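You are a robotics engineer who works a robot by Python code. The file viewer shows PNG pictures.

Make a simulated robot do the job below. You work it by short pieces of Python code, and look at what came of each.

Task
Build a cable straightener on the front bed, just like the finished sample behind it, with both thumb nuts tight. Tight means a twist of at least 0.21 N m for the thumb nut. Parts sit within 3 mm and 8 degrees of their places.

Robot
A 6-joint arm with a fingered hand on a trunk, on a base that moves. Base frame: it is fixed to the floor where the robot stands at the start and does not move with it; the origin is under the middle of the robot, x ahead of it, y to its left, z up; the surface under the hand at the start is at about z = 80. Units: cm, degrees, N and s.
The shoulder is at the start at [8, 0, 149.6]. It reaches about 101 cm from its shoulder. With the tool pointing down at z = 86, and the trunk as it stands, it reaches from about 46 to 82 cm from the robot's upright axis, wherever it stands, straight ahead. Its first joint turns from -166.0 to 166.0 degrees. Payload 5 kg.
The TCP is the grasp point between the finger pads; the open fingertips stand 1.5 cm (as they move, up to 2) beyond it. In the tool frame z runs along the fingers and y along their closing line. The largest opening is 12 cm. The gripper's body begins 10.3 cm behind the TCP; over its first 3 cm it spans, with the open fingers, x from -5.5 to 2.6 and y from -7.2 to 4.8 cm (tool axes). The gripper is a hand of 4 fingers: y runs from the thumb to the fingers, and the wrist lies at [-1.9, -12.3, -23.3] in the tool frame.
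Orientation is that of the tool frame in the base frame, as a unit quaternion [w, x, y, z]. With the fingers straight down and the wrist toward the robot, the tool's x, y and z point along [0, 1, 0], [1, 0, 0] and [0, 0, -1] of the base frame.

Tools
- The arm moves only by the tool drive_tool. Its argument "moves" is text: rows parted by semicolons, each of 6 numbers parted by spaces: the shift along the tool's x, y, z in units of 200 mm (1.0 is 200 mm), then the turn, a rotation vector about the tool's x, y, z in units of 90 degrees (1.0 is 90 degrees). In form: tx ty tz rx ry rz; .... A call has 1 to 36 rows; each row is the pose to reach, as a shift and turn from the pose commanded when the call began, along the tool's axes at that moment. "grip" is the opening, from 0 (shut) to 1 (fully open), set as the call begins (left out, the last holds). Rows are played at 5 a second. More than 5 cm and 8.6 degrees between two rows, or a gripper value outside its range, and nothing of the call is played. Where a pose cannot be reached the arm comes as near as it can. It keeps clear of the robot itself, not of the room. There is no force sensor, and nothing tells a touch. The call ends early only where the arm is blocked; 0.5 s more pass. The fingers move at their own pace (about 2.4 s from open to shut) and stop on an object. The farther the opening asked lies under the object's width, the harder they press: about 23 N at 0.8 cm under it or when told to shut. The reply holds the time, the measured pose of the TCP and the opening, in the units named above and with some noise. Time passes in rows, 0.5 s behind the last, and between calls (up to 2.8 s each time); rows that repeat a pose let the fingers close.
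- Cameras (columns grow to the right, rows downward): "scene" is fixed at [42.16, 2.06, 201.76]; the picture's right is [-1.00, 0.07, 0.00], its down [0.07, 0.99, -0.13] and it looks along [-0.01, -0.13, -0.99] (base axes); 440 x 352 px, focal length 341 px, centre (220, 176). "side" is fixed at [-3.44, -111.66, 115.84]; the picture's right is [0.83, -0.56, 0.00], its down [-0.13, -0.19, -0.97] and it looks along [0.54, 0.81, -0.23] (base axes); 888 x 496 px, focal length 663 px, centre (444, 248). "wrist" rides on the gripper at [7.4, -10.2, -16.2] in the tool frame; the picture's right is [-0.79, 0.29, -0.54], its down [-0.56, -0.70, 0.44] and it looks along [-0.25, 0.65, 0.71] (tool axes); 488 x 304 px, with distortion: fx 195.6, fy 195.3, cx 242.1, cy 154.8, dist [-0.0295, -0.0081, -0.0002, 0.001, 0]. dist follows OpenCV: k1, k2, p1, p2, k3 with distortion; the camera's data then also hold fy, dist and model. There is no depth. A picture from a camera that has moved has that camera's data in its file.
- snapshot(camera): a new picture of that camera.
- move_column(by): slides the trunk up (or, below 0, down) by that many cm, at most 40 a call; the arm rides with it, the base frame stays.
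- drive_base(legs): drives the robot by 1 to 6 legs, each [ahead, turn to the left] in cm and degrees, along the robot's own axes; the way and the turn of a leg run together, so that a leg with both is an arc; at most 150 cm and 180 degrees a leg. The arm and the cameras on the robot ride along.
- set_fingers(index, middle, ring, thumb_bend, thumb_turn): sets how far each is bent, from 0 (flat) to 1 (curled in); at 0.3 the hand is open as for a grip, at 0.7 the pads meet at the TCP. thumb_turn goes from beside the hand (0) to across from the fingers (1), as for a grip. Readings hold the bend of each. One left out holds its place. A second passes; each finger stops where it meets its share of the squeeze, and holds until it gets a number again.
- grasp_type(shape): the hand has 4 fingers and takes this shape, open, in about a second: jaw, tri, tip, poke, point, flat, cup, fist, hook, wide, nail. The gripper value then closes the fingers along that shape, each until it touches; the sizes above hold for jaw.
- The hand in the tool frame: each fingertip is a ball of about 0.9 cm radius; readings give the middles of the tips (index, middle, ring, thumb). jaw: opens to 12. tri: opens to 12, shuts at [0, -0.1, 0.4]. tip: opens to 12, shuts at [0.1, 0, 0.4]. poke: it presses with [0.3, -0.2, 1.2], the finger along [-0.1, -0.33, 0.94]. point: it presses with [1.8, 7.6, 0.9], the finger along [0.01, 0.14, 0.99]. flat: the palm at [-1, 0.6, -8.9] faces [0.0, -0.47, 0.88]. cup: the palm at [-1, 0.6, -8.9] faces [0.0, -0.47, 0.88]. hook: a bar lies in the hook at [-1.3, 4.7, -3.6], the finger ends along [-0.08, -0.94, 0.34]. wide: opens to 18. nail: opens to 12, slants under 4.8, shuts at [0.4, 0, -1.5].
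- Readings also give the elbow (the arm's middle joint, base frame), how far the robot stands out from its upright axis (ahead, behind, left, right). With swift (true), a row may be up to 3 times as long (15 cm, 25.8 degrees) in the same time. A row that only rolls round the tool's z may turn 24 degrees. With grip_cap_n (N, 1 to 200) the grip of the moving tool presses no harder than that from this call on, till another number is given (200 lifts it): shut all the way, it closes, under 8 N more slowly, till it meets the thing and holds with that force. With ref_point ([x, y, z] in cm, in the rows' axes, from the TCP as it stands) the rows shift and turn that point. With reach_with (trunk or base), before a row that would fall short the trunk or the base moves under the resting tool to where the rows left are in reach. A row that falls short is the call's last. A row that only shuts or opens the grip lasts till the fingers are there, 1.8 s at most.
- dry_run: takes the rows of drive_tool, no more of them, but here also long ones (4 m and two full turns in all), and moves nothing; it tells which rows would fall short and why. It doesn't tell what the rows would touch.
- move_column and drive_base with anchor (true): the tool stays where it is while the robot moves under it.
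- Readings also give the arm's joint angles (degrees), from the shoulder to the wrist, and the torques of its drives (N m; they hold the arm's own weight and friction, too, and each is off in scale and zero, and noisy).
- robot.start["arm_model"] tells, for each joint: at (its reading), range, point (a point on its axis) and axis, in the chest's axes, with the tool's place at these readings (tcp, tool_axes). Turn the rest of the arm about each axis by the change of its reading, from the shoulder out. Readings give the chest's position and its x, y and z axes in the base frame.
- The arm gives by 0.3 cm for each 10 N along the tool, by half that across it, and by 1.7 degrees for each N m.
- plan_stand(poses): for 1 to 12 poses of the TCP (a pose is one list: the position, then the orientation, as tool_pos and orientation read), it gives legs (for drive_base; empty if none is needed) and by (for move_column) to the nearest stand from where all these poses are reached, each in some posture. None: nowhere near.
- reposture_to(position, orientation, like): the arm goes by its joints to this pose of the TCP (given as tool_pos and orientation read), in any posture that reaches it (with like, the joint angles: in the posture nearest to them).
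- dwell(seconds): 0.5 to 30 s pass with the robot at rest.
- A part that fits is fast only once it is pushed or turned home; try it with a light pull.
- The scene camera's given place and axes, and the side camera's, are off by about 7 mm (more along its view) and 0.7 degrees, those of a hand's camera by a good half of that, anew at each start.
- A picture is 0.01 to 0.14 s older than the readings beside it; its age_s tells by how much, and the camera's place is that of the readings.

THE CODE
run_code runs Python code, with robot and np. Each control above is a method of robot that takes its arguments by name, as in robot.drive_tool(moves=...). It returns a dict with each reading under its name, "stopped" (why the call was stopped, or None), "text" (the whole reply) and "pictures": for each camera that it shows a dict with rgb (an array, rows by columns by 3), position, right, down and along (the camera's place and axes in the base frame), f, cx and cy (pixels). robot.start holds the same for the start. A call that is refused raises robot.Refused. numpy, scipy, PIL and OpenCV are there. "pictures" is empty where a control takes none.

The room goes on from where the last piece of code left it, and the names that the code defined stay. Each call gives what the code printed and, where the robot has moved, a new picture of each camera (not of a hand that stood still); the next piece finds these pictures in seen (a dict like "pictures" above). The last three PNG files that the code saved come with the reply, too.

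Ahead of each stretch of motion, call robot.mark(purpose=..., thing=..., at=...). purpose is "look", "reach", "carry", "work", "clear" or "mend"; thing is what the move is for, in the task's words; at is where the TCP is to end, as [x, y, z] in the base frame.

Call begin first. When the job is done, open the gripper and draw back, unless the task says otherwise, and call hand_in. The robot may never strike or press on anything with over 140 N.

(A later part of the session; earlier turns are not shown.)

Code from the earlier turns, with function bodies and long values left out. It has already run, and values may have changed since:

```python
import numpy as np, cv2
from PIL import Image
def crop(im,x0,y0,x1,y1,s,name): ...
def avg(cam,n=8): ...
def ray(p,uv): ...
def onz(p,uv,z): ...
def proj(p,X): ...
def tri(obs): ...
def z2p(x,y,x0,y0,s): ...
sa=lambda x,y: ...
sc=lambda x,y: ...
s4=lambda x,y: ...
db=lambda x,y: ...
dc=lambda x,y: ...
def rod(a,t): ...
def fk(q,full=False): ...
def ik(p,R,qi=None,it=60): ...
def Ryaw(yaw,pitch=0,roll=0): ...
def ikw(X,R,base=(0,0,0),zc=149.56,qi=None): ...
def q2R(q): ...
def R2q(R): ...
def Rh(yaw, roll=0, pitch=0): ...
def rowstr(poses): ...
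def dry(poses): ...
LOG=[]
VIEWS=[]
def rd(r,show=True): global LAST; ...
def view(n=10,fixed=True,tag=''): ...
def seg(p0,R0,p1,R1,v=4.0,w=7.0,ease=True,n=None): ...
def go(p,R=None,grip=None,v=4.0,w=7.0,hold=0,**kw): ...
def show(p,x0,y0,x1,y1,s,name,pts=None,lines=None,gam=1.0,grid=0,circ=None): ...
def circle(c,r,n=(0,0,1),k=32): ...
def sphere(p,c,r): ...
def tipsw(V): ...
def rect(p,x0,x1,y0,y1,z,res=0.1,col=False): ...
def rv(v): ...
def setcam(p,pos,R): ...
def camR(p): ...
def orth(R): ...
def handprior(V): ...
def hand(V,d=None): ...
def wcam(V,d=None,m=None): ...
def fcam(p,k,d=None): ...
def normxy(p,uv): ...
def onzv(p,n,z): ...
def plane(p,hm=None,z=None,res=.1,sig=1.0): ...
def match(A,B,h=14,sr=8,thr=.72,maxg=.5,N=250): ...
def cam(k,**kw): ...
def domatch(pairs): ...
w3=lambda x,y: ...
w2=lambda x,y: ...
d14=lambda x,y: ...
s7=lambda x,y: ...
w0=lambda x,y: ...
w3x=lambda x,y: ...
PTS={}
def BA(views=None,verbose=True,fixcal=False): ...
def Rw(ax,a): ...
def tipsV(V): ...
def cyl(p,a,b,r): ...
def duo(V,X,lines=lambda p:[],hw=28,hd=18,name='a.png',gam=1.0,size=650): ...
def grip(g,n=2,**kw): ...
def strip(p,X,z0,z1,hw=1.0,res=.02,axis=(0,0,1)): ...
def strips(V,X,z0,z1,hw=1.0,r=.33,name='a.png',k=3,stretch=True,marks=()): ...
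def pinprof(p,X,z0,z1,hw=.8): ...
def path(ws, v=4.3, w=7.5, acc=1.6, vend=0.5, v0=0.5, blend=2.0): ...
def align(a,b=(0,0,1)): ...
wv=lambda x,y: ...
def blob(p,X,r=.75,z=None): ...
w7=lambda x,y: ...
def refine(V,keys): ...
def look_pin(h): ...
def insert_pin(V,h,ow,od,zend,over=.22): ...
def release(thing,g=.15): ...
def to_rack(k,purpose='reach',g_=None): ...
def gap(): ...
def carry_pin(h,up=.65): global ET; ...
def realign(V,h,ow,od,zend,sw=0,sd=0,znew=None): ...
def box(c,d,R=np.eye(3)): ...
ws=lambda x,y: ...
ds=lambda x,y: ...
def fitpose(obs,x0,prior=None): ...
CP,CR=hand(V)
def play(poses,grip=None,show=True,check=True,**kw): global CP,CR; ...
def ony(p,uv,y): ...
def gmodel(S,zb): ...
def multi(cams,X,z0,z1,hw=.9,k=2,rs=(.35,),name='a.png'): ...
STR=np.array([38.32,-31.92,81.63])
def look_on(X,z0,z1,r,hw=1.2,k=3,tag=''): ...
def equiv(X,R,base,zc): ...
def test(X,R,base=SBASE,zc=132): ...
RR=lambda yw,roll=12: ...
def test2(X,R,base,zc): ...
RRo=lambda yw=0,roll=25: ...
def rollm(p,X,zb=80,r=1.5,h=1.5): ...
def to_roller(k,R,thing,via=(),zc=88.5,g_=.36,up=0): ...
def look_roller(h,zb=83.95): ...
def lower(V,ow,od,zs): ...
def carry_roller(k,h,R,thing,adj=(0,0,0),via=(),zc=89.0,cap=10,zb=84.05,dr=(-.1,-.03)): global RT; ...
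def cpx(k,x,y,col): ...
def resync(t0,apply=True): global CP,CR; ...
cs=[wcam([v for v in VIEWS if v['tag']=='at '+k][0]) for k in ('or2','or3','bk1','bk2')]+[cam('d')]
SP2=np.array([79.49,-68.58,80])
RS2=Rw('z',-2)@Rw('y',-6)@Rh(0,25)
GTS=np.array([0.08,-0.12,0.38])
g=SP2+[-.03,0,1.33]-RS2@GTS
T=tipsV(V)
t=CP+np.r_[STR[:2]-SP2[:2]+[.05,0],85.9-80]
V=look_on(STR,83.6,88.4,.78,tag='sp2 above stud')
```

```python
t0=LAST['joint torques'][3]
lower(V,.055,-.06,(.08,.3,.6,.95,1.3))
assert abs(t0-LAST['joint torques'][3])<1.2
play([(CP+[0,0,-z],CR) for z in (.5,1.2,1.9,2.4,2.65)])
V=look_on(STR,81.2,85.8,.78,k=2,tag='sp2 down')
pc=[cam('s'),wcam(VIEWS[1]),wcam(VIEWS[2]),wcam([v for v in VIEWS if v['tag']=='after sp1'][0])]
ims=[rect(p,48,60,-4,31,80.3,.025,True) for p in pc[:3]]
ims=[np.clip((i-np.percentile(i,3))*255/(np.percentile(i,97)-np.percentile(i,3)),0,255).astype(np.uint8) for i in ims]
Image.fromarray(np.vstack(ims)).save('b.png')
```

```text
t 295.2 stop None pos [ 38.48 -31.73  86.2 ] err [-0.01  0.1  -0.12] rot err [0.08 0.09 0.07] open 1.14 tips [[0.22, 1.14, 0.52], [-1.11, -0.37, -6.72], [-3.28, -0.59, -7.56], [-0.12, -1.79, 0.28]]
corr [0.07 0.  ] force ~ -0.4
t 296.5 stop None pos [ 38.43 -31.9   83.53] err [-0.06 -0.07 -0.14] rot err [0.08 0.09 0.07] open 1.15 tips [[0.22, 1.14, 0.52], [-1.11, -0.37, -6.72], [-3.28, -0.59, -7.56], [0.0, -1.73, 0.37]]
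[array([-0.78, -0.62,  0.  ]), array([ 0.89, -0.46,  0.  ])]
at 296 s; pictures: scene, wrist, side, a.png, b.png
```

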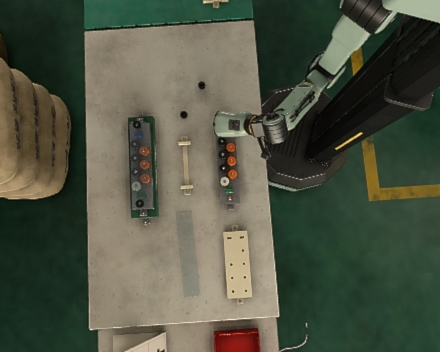

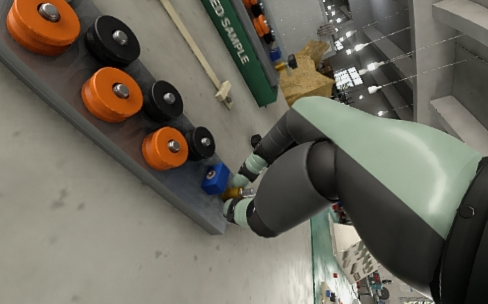

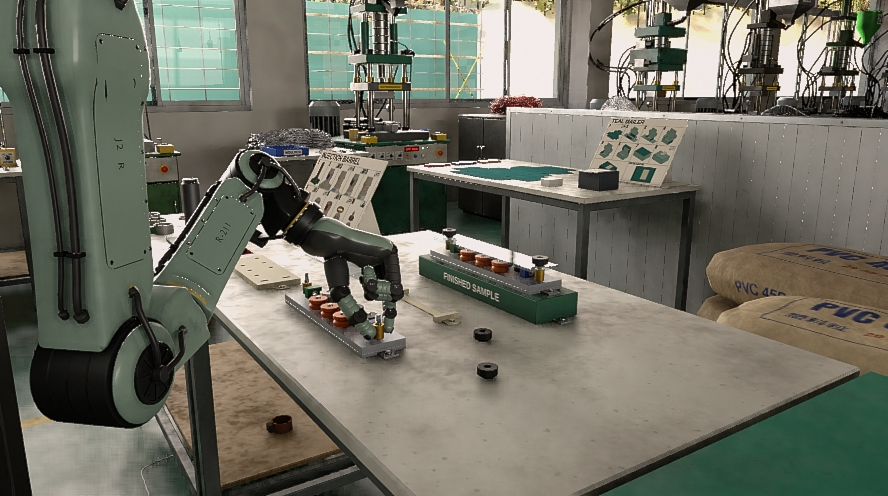

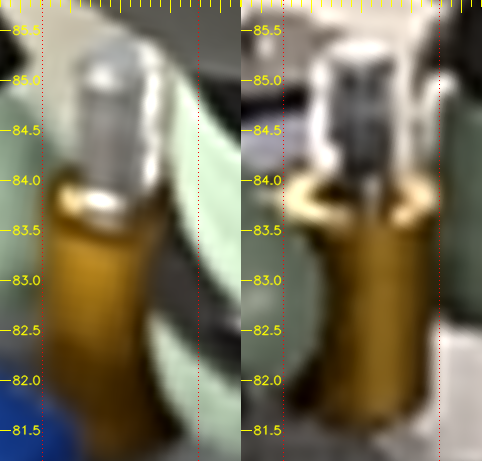

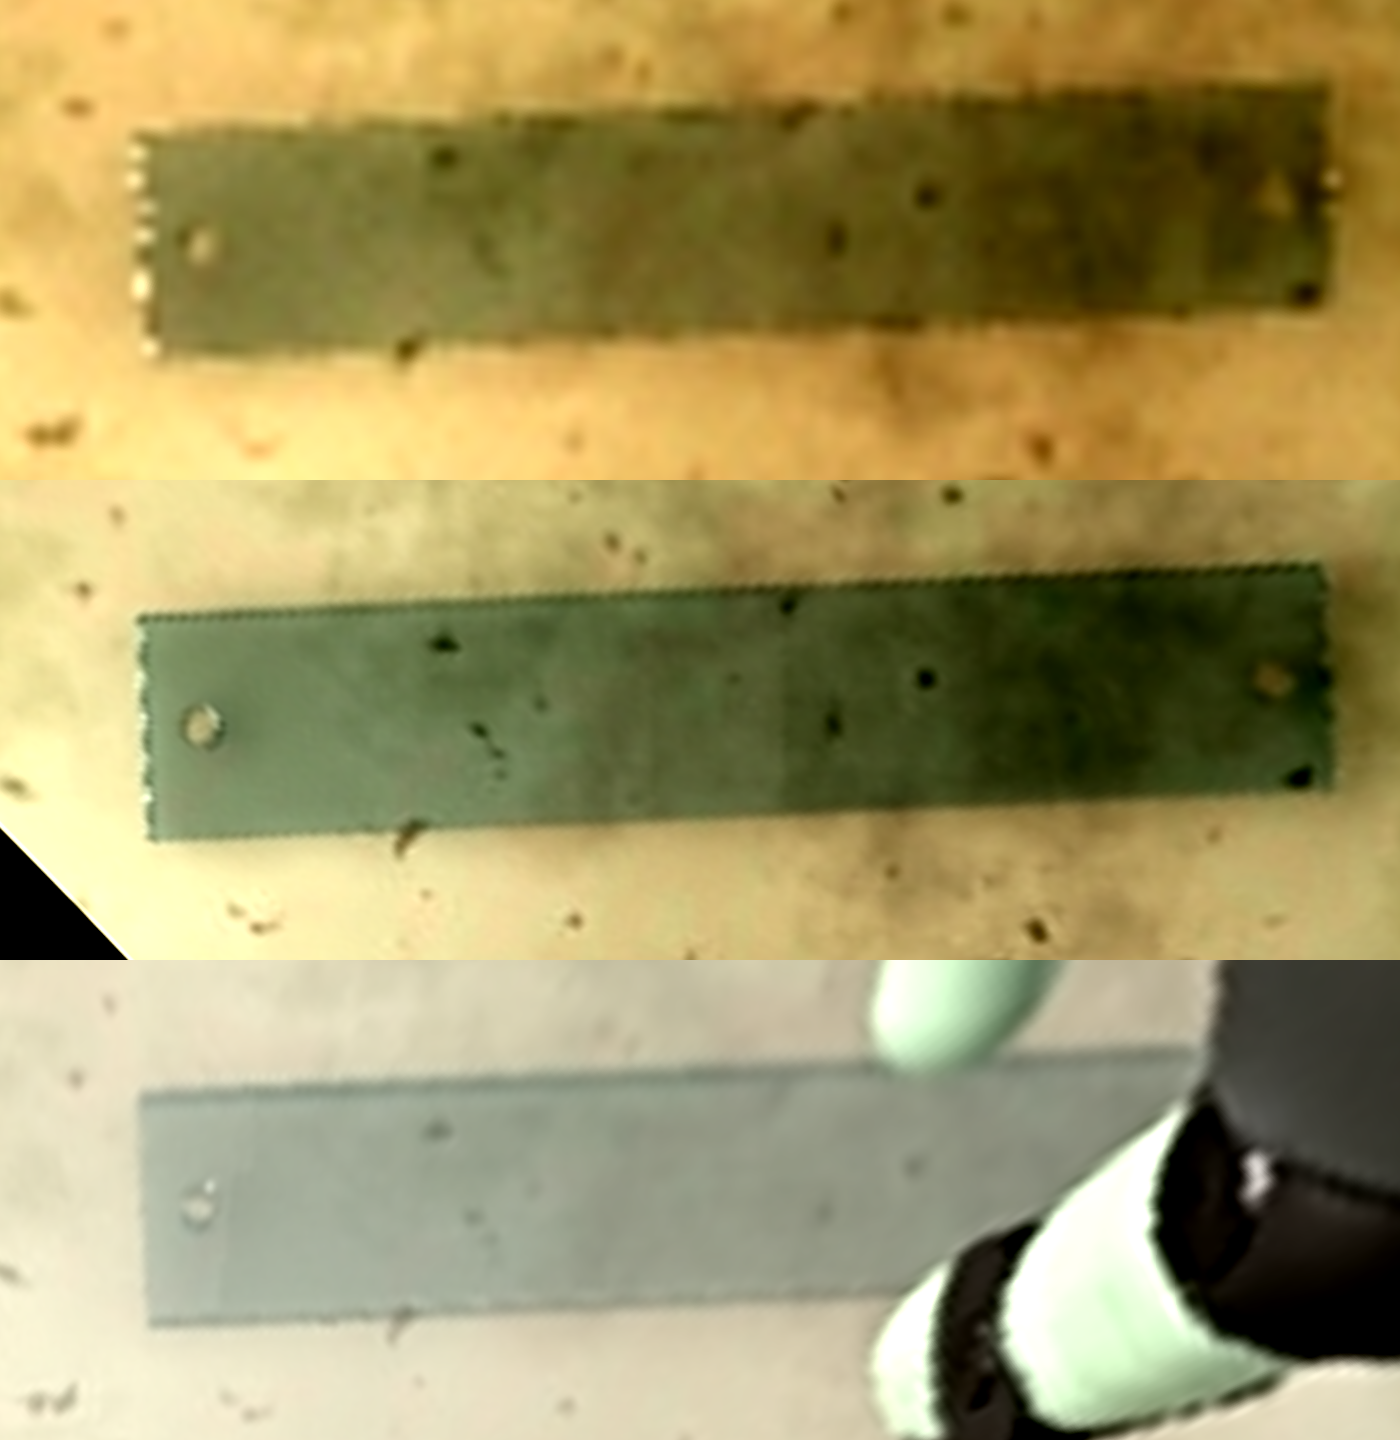

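```python
release('brass spacer',.24)
COV=np.array([54.43,12.56,80.0]); CYAW=2.57
robot.mark(purpose='reach',thing='clear cover',at=[54.4,12.2,80.0])
play(path([(CP+[0,0,7],CR),([46,-14,93],Rh(0,8))],v0=.4,blend=3))
r=robot.grasp_type(shape='nail'); rd(r)
RC=Rh(CYAW,0); NT=np.array([0.4,0,0])
play(path([(COV+[0,0,6]-RC@NT,RC),(COV+[0,0,3]-RC@NT,RC)],blend=3),.4)
V=view(tag='above cover'); T=tipsV(V); print(T[[0,3]],hand(V)[0]-CP, LAST['bend'])
def coverm(c,yaw,R=None):
    R=Rw('z',yaw) if R is None else R; c=np.array(c,float)
    return box(c+R@[0,0,.15],[5.6,29.6,.3],R)+[circle(c+R@[0,s*13.4,.3],.5,R[:,2]) for s in (-1,1)]
duo(V,CP+[0,0,1],lambda p:coverm(COV,CYAW)+[sphere(p,T[0],.8),sphere(p,T[3],.9)],hw=60,hd=35,size=720,gam=.8);
```

```text
t 298.2 stop None pos [ 38.42 -31.89  83.54] err [-0.07 -0.06 -0.13] rot err [0.08 0.09 0.07] open 2.94 tips [[0.09, 2.41, 0.52], [-1.06, -0.46, -5.85], [-3.34, -0.8, -6.59], [-0.02, -2.44, 0.33]]
t 300.9 stop None pos [ 46.   -14.03  92.92] err [ 0.   -0.03 -0.08] rot err [ 0.13  0.24 -0.1 ] open 2.94 tips [[0.09, 2.41, 0.52], [-1.12, -0.41, -5.55], [-3.34, -0.8, -6.59], [-0.02, -2.44, 0.33]]
t 301.8 stop None pos [ 46.   -14.05  92.92] err [ 0.   -0.05 -0.08] rot err [ 0.13  0.08 -0.09] open 10.93 tips [[0.02, 6.78, 0.34], [-1.12, -0.41, -5.55], [-3.34, -0.8, -6.59], [-0.06, -7.08, 0.23]]
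t 304.8 stop None pos [54.43 12.1  82.77] err [-0.02 -0.06 -0.23] rot err [-0.08  0.08  0.02] open 4.83 tips [[0.26, 3.24, -1.46], [-1.12, -0.41, -5.55], [-3.34, -0.8, -6.59], [0.15, -3.4, -1.62]]
[[57.65 12.56 84.38]
 [51.02 12.16 84.54]] [-0.03 -0.   -0.08] [0.64, 0.93, 0.95, 0.42, 1.0]
at 305 s; pictures: scene, wrist, side, a.png
```

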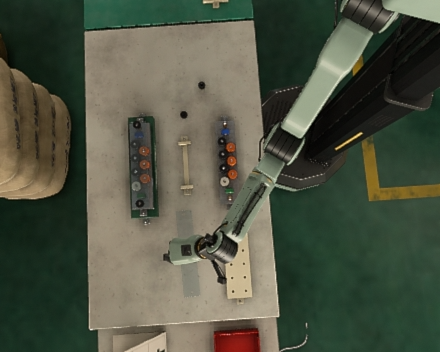

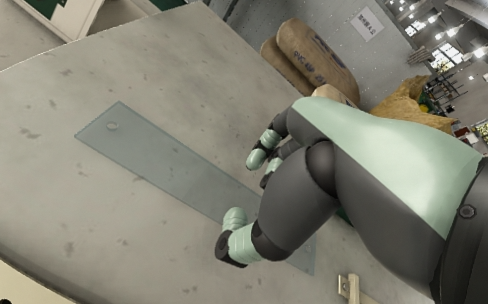

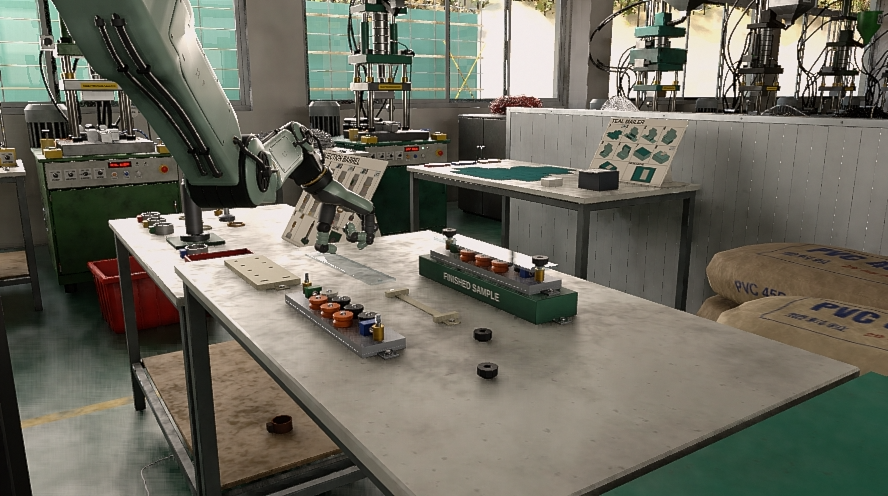

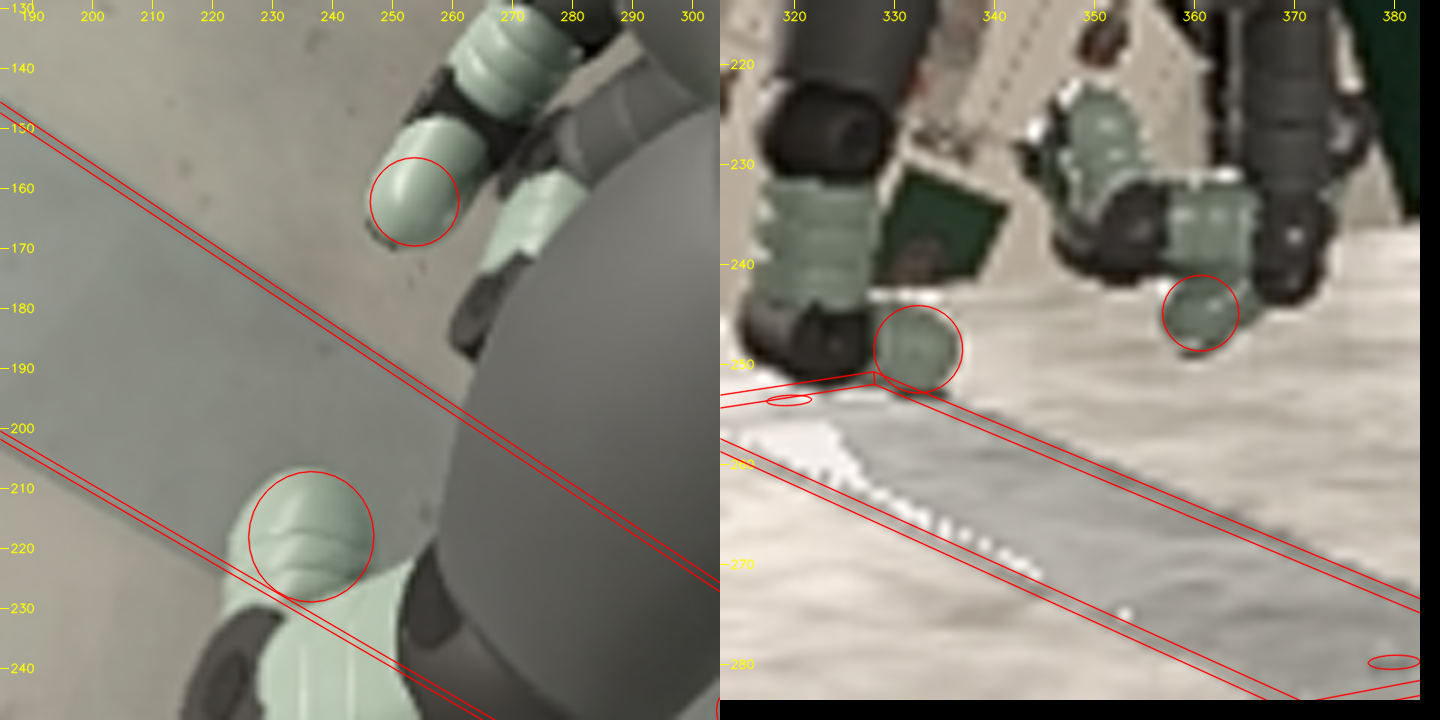

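```python
NT=np.array([0.22,-0.08,0])
go(COV+[0,0,1.3]-RC@NT,RC,grip=.48,v=1.0,hold=1)
V=view(tag='near cover'); T=tipsV(V); print(T[[0,3]],hand(V)[0]-CP, LAST['bend'])
pd=fcam(V['d'],'d'); pw=wcam(V)
a=show(pd,310,235,380,280,16,None,lines=[sphere(pd,T[0],.82),sphere(pd,T[3],.92)],gam=.8,grid=10)
b=show(pd,310,235,380,280,16,None,gam=.8)
Image.fromarray(np.vstack([a,b])).save('a.png')
```

```text
t 305.8 stop None pos [54.42 12.41 81.25] err [-0.1   0.07 -0.05] rot err [-0.08  0.08  0.02] open 5.76 tips [[0.09, 3.63, -0.71], [-1.12, -0.41, -5.55], [-3.34, -0.8, -6.59], [0.08, -3.87, -0.95]]
[[58.11 12.61 81.98]
 [50.62 12.27 82.22]] [-0.03  0.02 -0.03] [0.56, 0.93, 0.95, 0.41, 1.0]
at 306 s; pictures: scene, wrist, side, a.png
```

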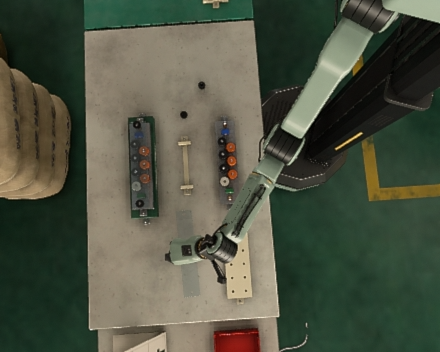

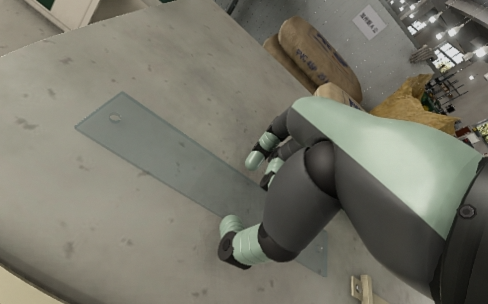

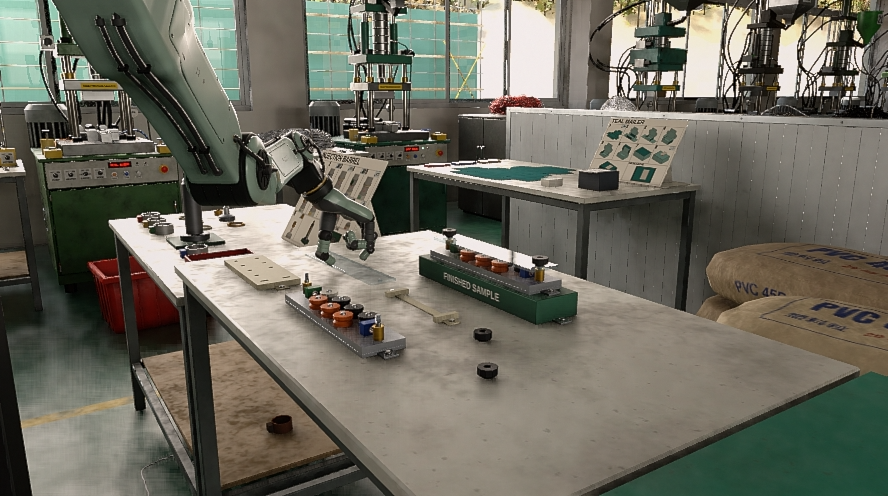

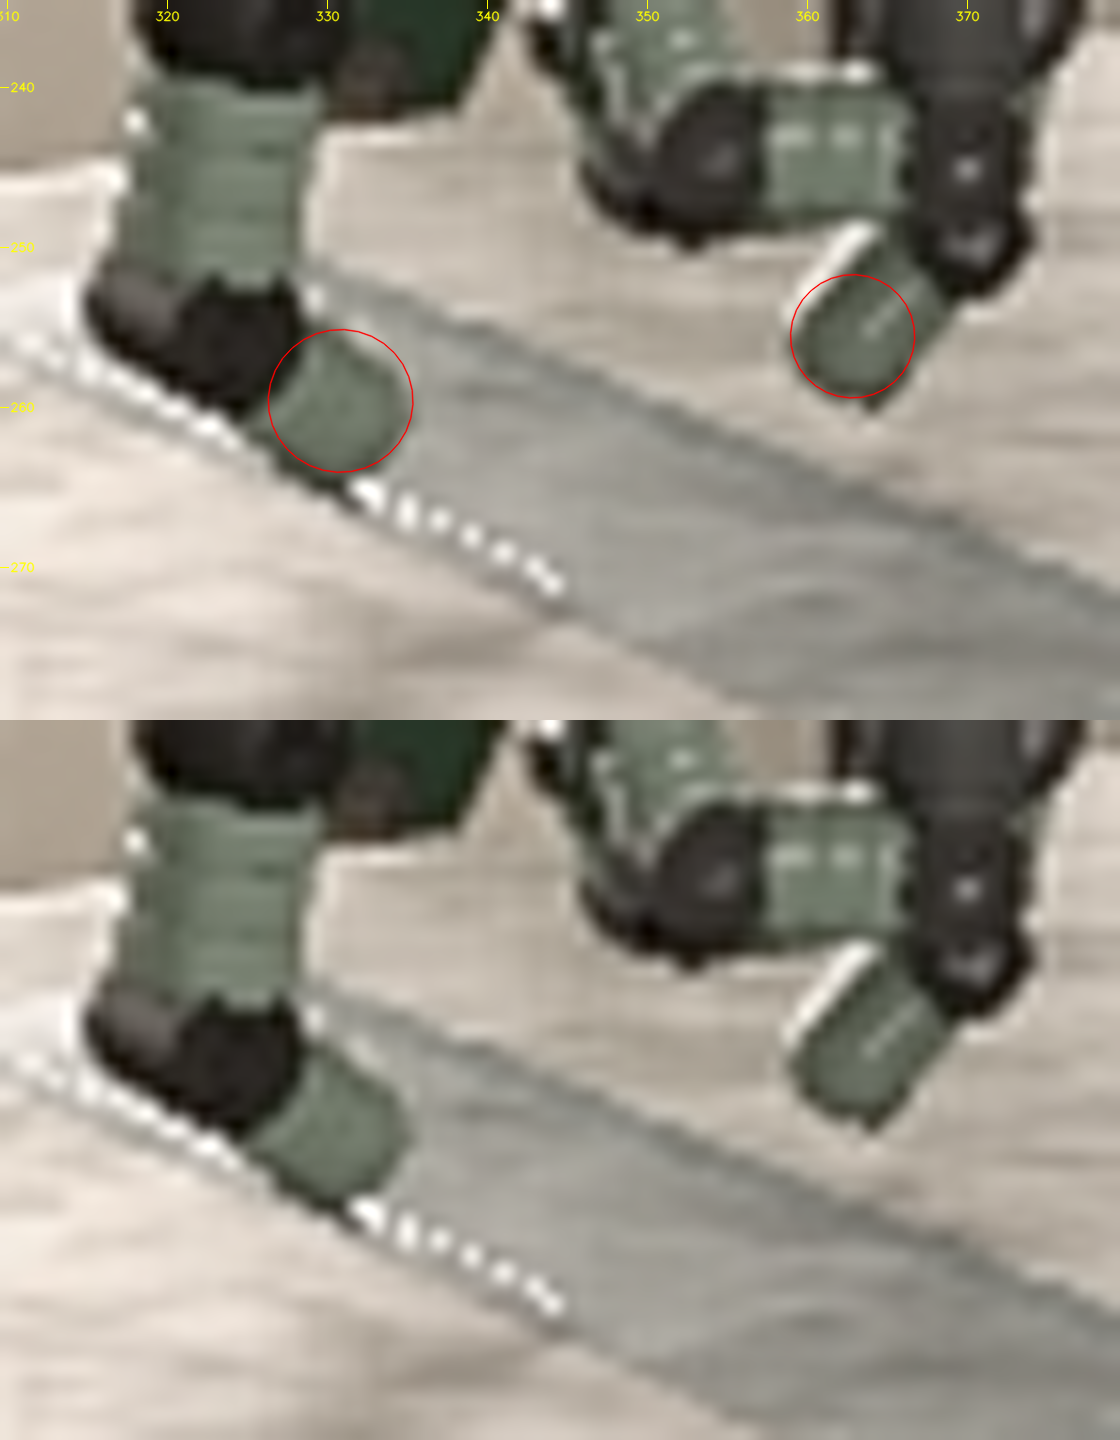

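```python
P_=CP+[-.06,0,0]
play([(P_,CR),(P_,CR),(P_+[0,0,-.4],CR),(P_+[0,0,-.9],CR),(P_+[0,0,-1.25],CR),(P_+[0,0,-1.45],CR)],.432); print(LOG[-2]['joint torques'],LAST['joint torques'])
V=view(tag='nails down'); T=tipsV(V); print(T[[0,3]],hand(V)[0]-CP, LAST['bend'])
def covview(V,c,yaw,R=None,name='a.png'):
    pd=fcam(V['d'],'d'); pw=wcam(V); T=tipsV(V); u=np.round(proj(pd,c)); w=np.round(proj(pw,c))
    a=show(pd,u[0]-45,u[1]-25,u[0]+45,u[1]+22,13,None,gam=.8,grid=10,lines=[sphere(pd,T[0],.82),sphere(pd,T[3],.92)]+[(l,(0,0,255)) for l in coverm(c,yaw,R)[:1]])
    b=show(pw,60,80,353,290,4,None,gam=.9,lines=[(l,(0,0,255)) for l in coverm(c,yaw,R)[1:2]+coverm(c,yaw,R)[6:]])
    Image.fromarray(np.vstack([a,b[:,:a.shape[1]]])).save(name)
covview(V,COV,CYAW)
```

```text
t 307.7 stop None pos [54.53 12.4  79.9 ] err [0.07 0.06 0.05] rot err [-0.16 -0.    0.02] open 5.17 tips [[0.15, 3.39, -1.22], [-1.08, -0.44, -5.62], [-3.27, -0.86, -6.58], [0.2, -3.6, -1.28]]
[0.06, 28.99, 0.33, 9.66, -1.3, 0.93, 0.04] [-0.78, 27.51, 0.34, 8.65, -0.89, 0.92, 0.05]
[[57.87 12.63 81.06]
 [50.89 12.37 81.12]] [ 0.03 -0.01 -0.01] [0.61, 0.93, 0.95, 0.42, 1.0]
at 308 s; pictures: scene, wrist, side, a.png
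```

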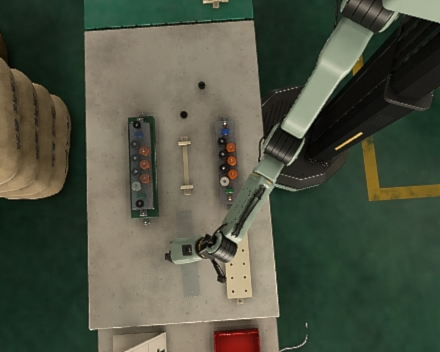

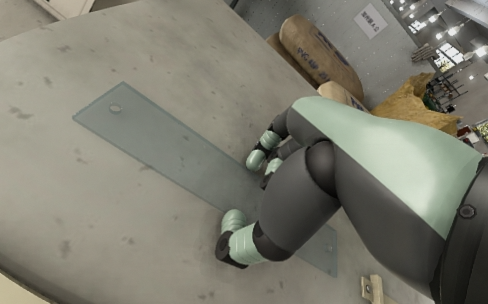

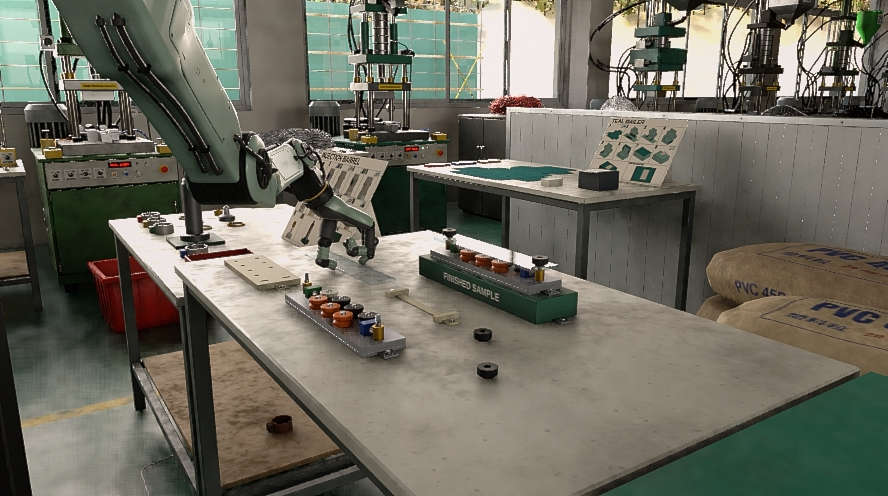

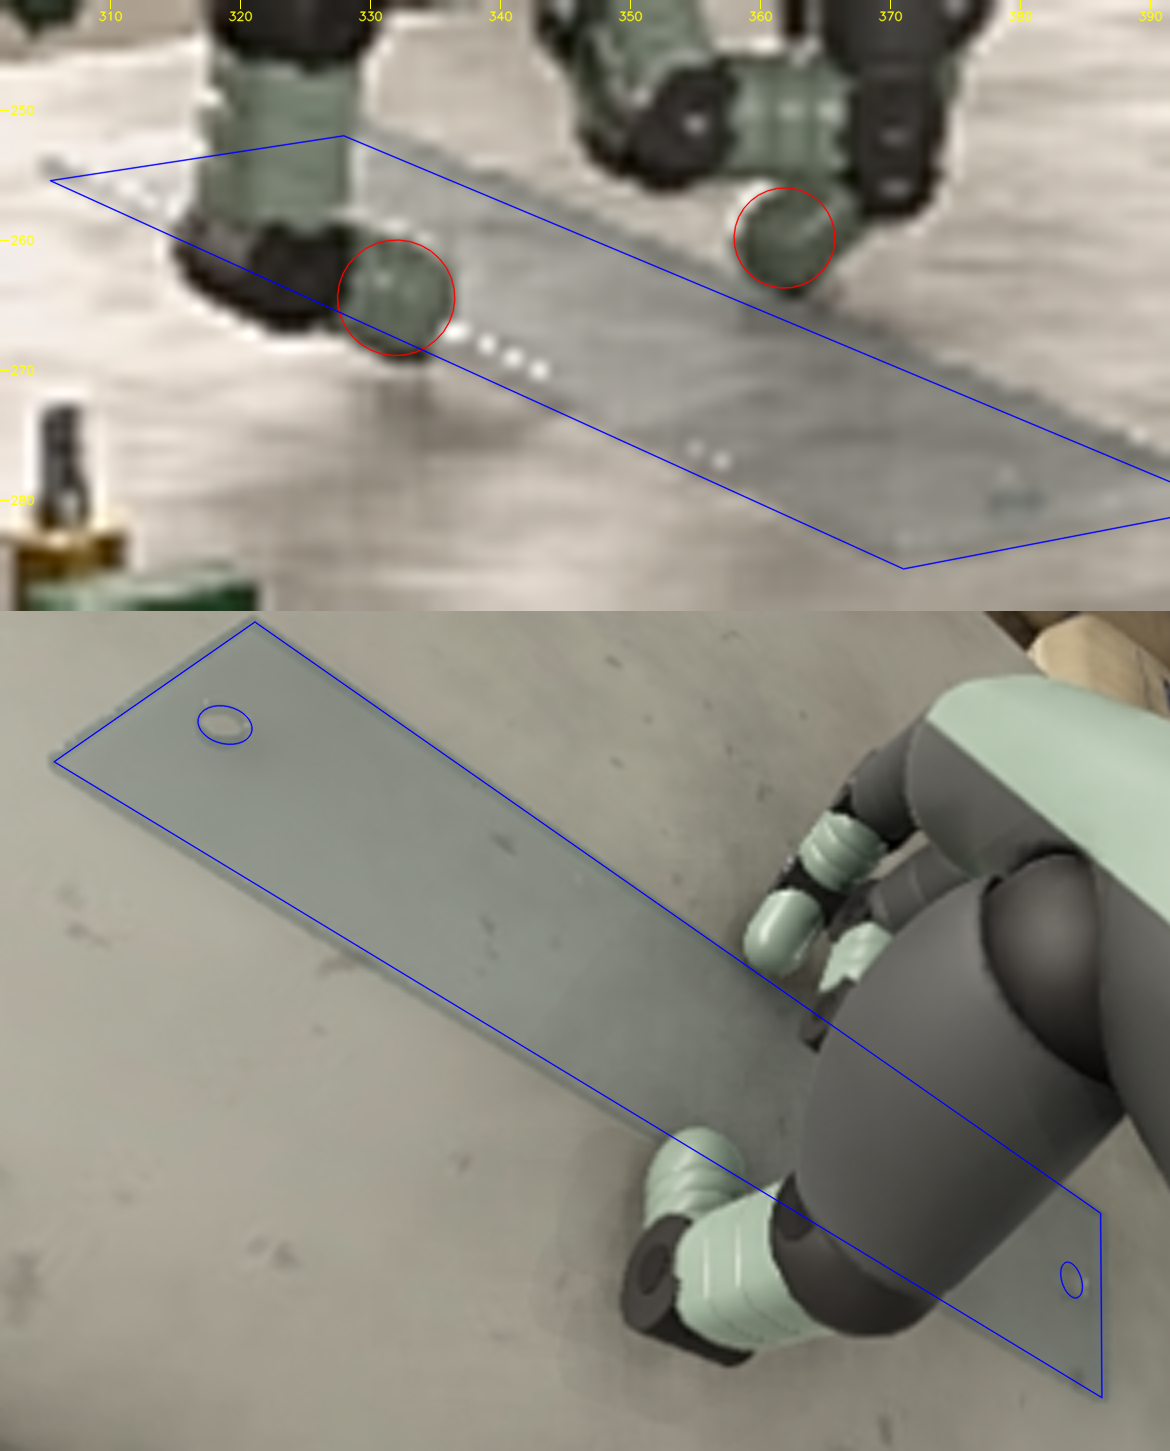

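```python
P_=CP.copy()
play([(P_+[0,0,-z],CR) for z in (.25,.42,.48,.48)],0,grip_cap_n=6); print(LAST['joint torques'])
grip(0,1); print(LAST['joint torques'])
V=view(tag='nails shut'); T=tipsV(V); print(T[[0,3]],hand(V)[0]-CP, LAST['bend'])
covview(V,COV,CYAW)
```

```text
t 308.9 stop None pos [54.51 12.35 79.66] err [0.05 0.01 0.29] rot err [ 0.24 -0.08 -0.14] open 4.95 tips [[0.27, 3.42, -1.47], [-1.11, -0.46, -6.31], [-3.31, -0.84, -7.25], [0.1, -3.47, -1.52]]
[0.23, 24.08, 0.06, 6.09, -0.48, 0.28, -0.12]
t 309.3 stop None pos [54.51 12.35 79.67] err [0.05 0.01 0.3 ] rot err [ 0.24 -0.08 -0.14] open 4.95 tips [[0.27, 3.42, -1.47], [-1.12, -0.41, -6.55], [-3.34, -0.73, -7.41], [0.1, -3.47, -1.52]]
[0.15, 23.86, 0.38, 6.59, -0.63, 0.34, -0.09]
[[57.88 12.76 81.  ]
 [51.   12.29 81.04]] [ 0.01 -0.    0.15] [0.62, 0.99, 1.0, 0.43, 1.0]
at 309 s; pictures: scene, wrist, side, a.png
```

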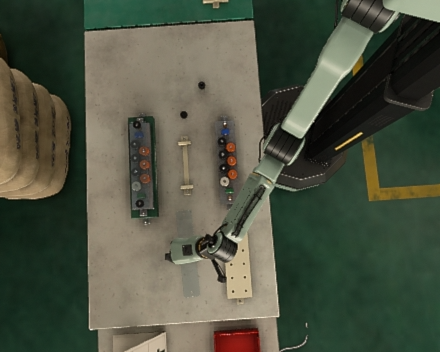

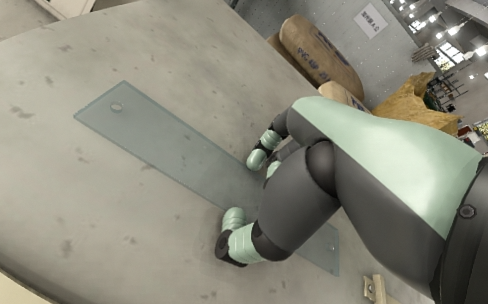

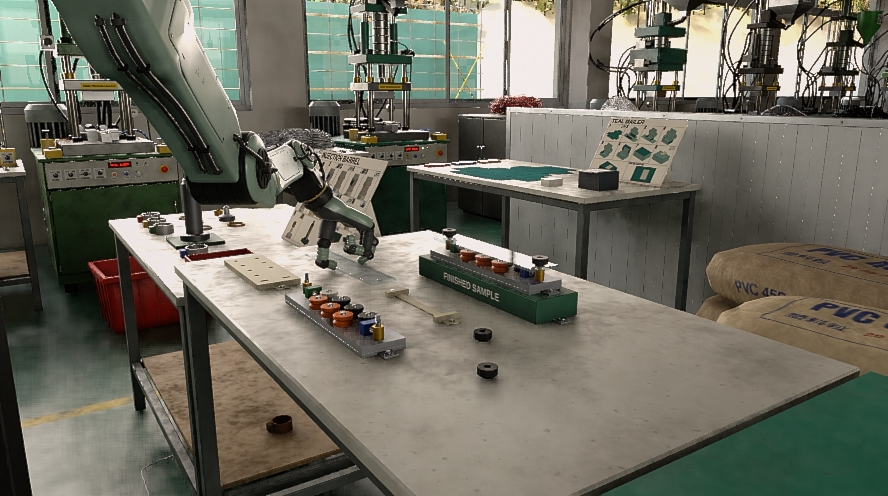

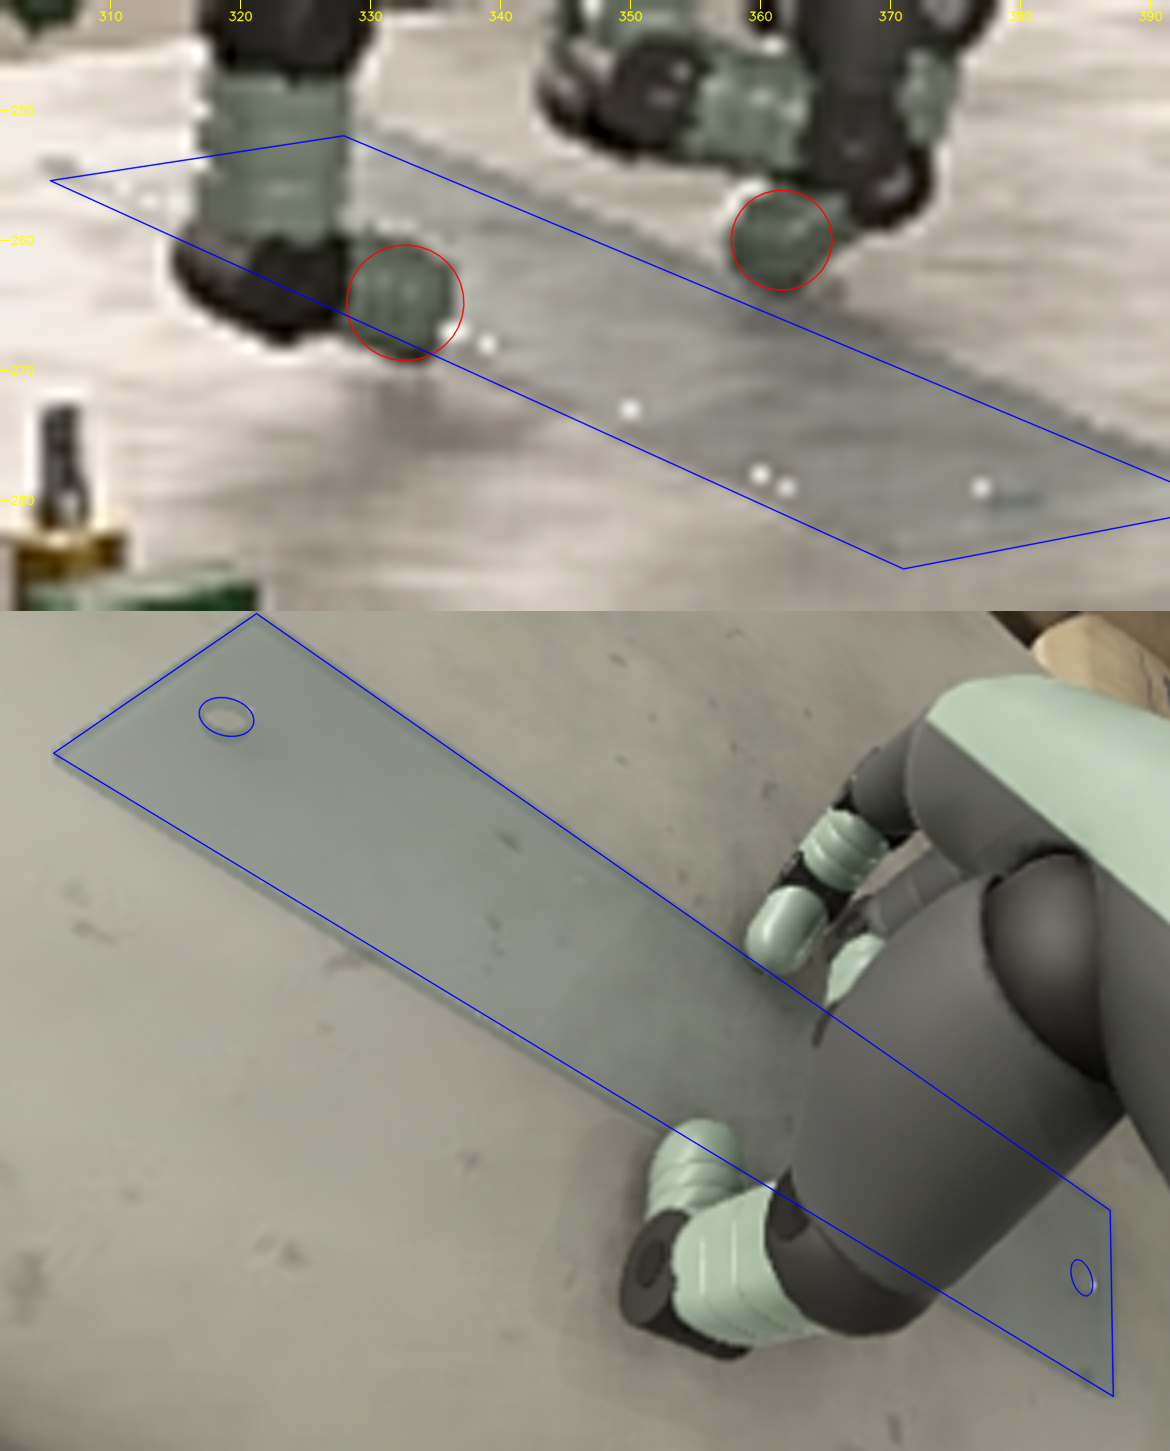

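```python
robot.mark(purpose='carry',thing='clear cover onto the studs',at=[38.4,-18.7,83.4])
P_=CP.copy()
play([(P_+[0,0,z],CR) for z in (.3,.7,1.3,1.8)]); print(LAST['joint torques'])
V=view(tag='cover lifted'); T=tipsV(V); print(T[[0,3]],hand(V)[0]-CP, LAST['bend'])
covview(V,COV+[0,0,1.5],CYAW)
```

```text
t 310.5 stop None pos [54.4  12.24 81.06] err [-0.06 -0.1  -0.11] rot err [ 0.    0.   -0.14] open 4.98 tips [[0.28, 3.29, -1.21], [-1.1, -0.3, -6.84], [-3.32, -0.53, -7.7], [0.1, -3.47, -1.52]]
[-0.1, 29.61, 0.59, 9.87, -1.33, 0.99, 0.04]
[[57.71 12.74 82.34]
 [50.96 12.26 82.65]] [-0.03 -0.03 -0.04] [0.62, 1.0, 1.0, 0.43, 1.0]
at 311 s; pictures: scene, wrist, side, a.png
```

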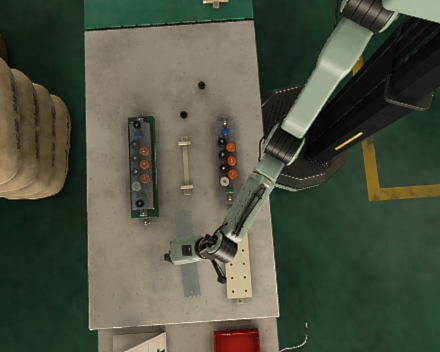

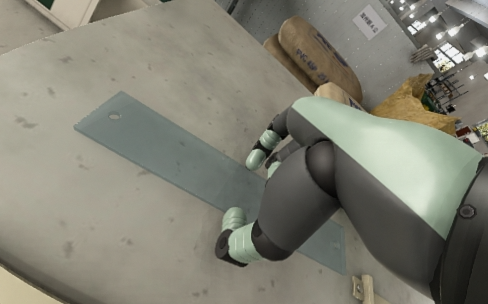

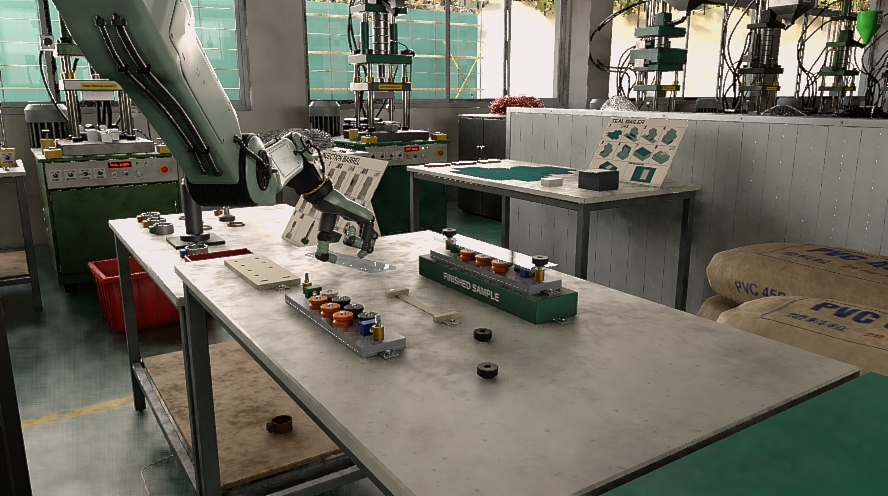

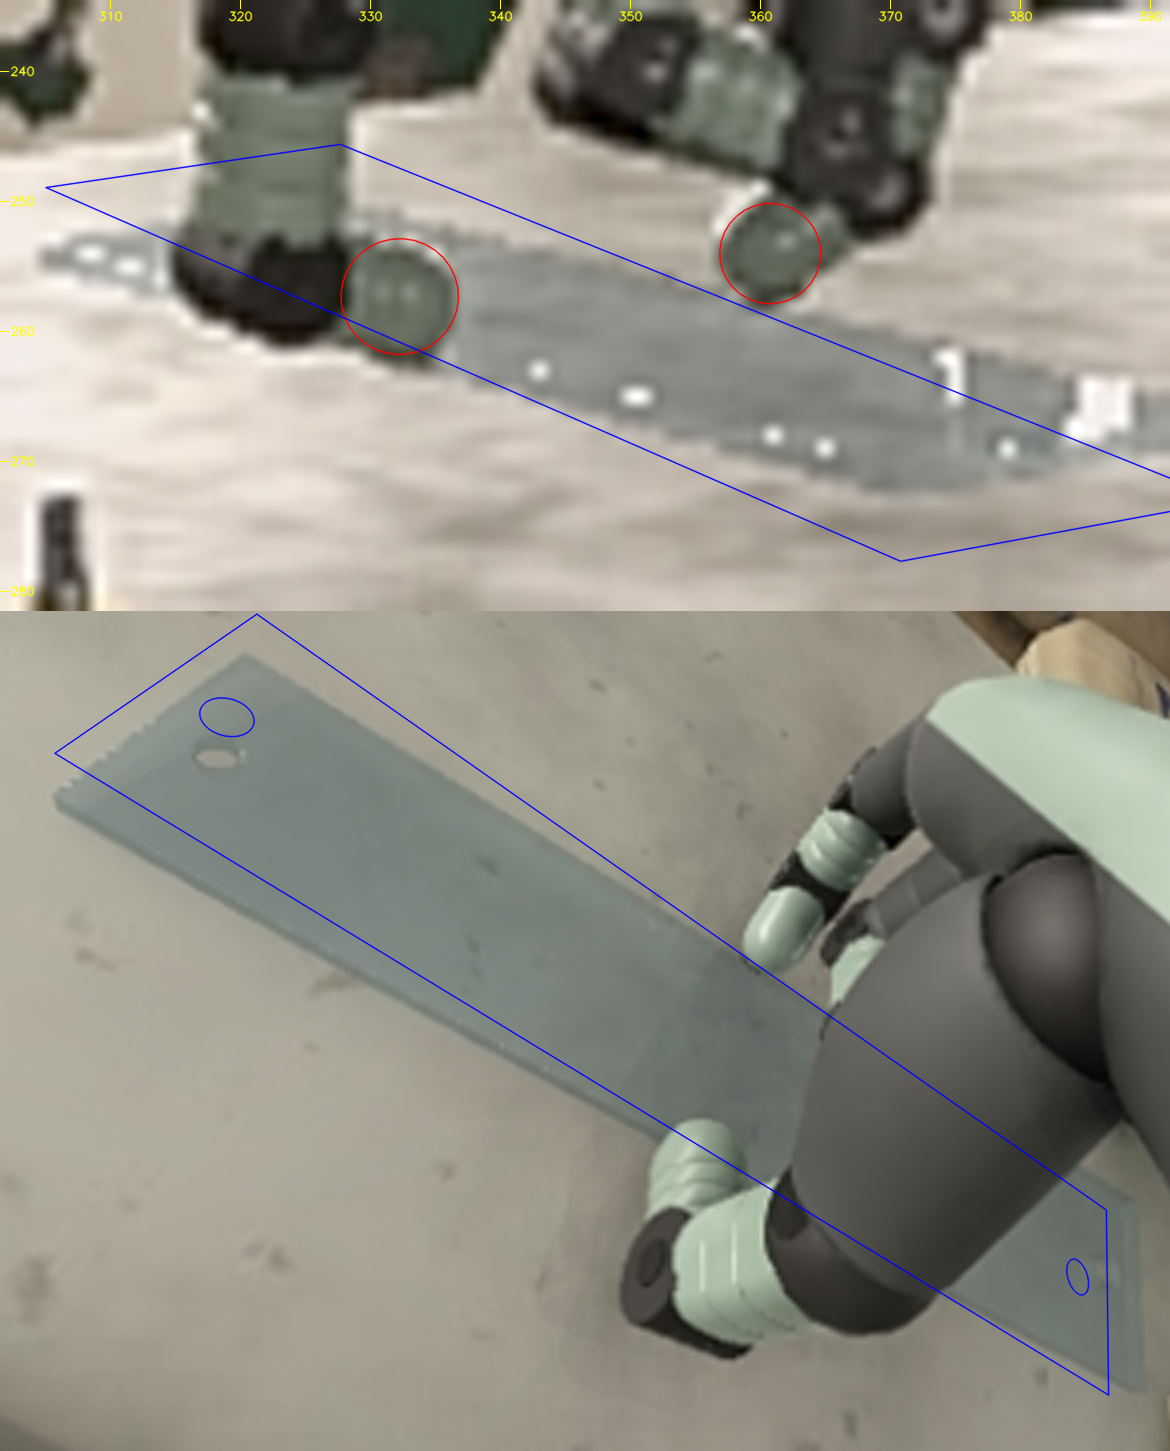

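```python
pw=wcam(V); pd=fcam(V['d'],'d'); wq=lambda x,y:z2p(x,y-611,60,80,4); dq=lambda x,y:(310+(x-110)/13,240+(y-71)/13)
a,b=2.8,14.8
obs=[(pw,[a,b,.3],wq(244,654)),(pw,[-a,b,.3],wq(55,793)),(pw,[a,-b,.3],wq(1135,1197)),(pw,[-a,-b,.15],wq(1143,1390)),(pw,[0,13.4,.15],wq(217,759)),(pw,[0,-13.4,.15],wq(1105,1275)),(pd,[-a,b,.15],dq(40,258)),(pd,[-a,-b,0],dq(880,492))]
xc=fitpose(obs,[54.4,12.5,81.4,-5,0,2.5]); Rc=rv(xc[3:])
for m in ([a,b,0],[-a,b,0],[a,-b,0],[-a,-b,0],[a,0,0],[-a,0,0]): print(m,xc[:3]+Rc@m)
print(Rc.T@(T[0]-xc[:3]),Rc.T@(T[3]-xc[:3]))
Image.fromarray(np.hstack([show(pw,205,130,285,260,6,None,gam=.8),show(pd,322,240,372,275,14,None,gam=.8)[:780] if False else cv2.copyMakeBorder(show(pd,322,240,372,275,14,None,gam=.8),0,290,0,0,cv2.BORDER_CONSTANT)])).save('a.png')
```

```text
fit [54.37 12.62 81.44 -5.04  0.34  2.75] rms 0.64
[2.8, 14.8, 0] [56.45 27.48 80.12]
[-2.8, 14.8, 0] [50.86 27.21 80.16]
[2.8, -14.8, 0] [57.88 -1.97 82.71]
[-2.8, -14.8, 0] [52.29 -2.24 82.76]
[2.8, 0, 0] [57.17 12.76 81.41]
[-2.8, 0, 0] [51.57 12.49 81.46]
[ 3.33 -0.12  0.92] [-3.43 -0.3   1.16]
at 311 s; pictures: a.png
```

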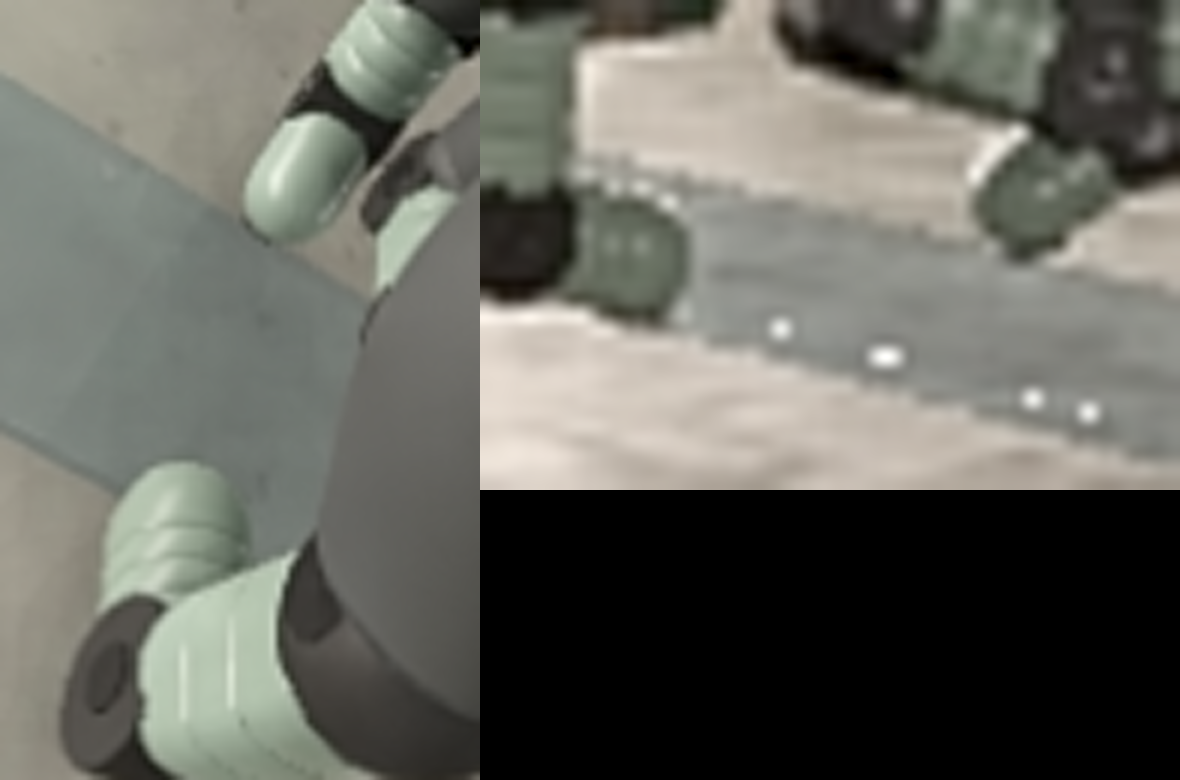

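```python
V=view(tag='cov again')
print(xc)
covview(V,xc[:3],0,rv(xc[3:]))
pw=wcam(V); show(pw,0,0,488,304,2,'b.png')
pd=fcam(V['d'],'d'); show(pd,150,200,650,480,2,'c.png',gam=.8)
```

```text
[54.37 12.62 81.44 -5.04  0.34  2.75]
at 311 s; pictures: a.png, b.png, c.png
```

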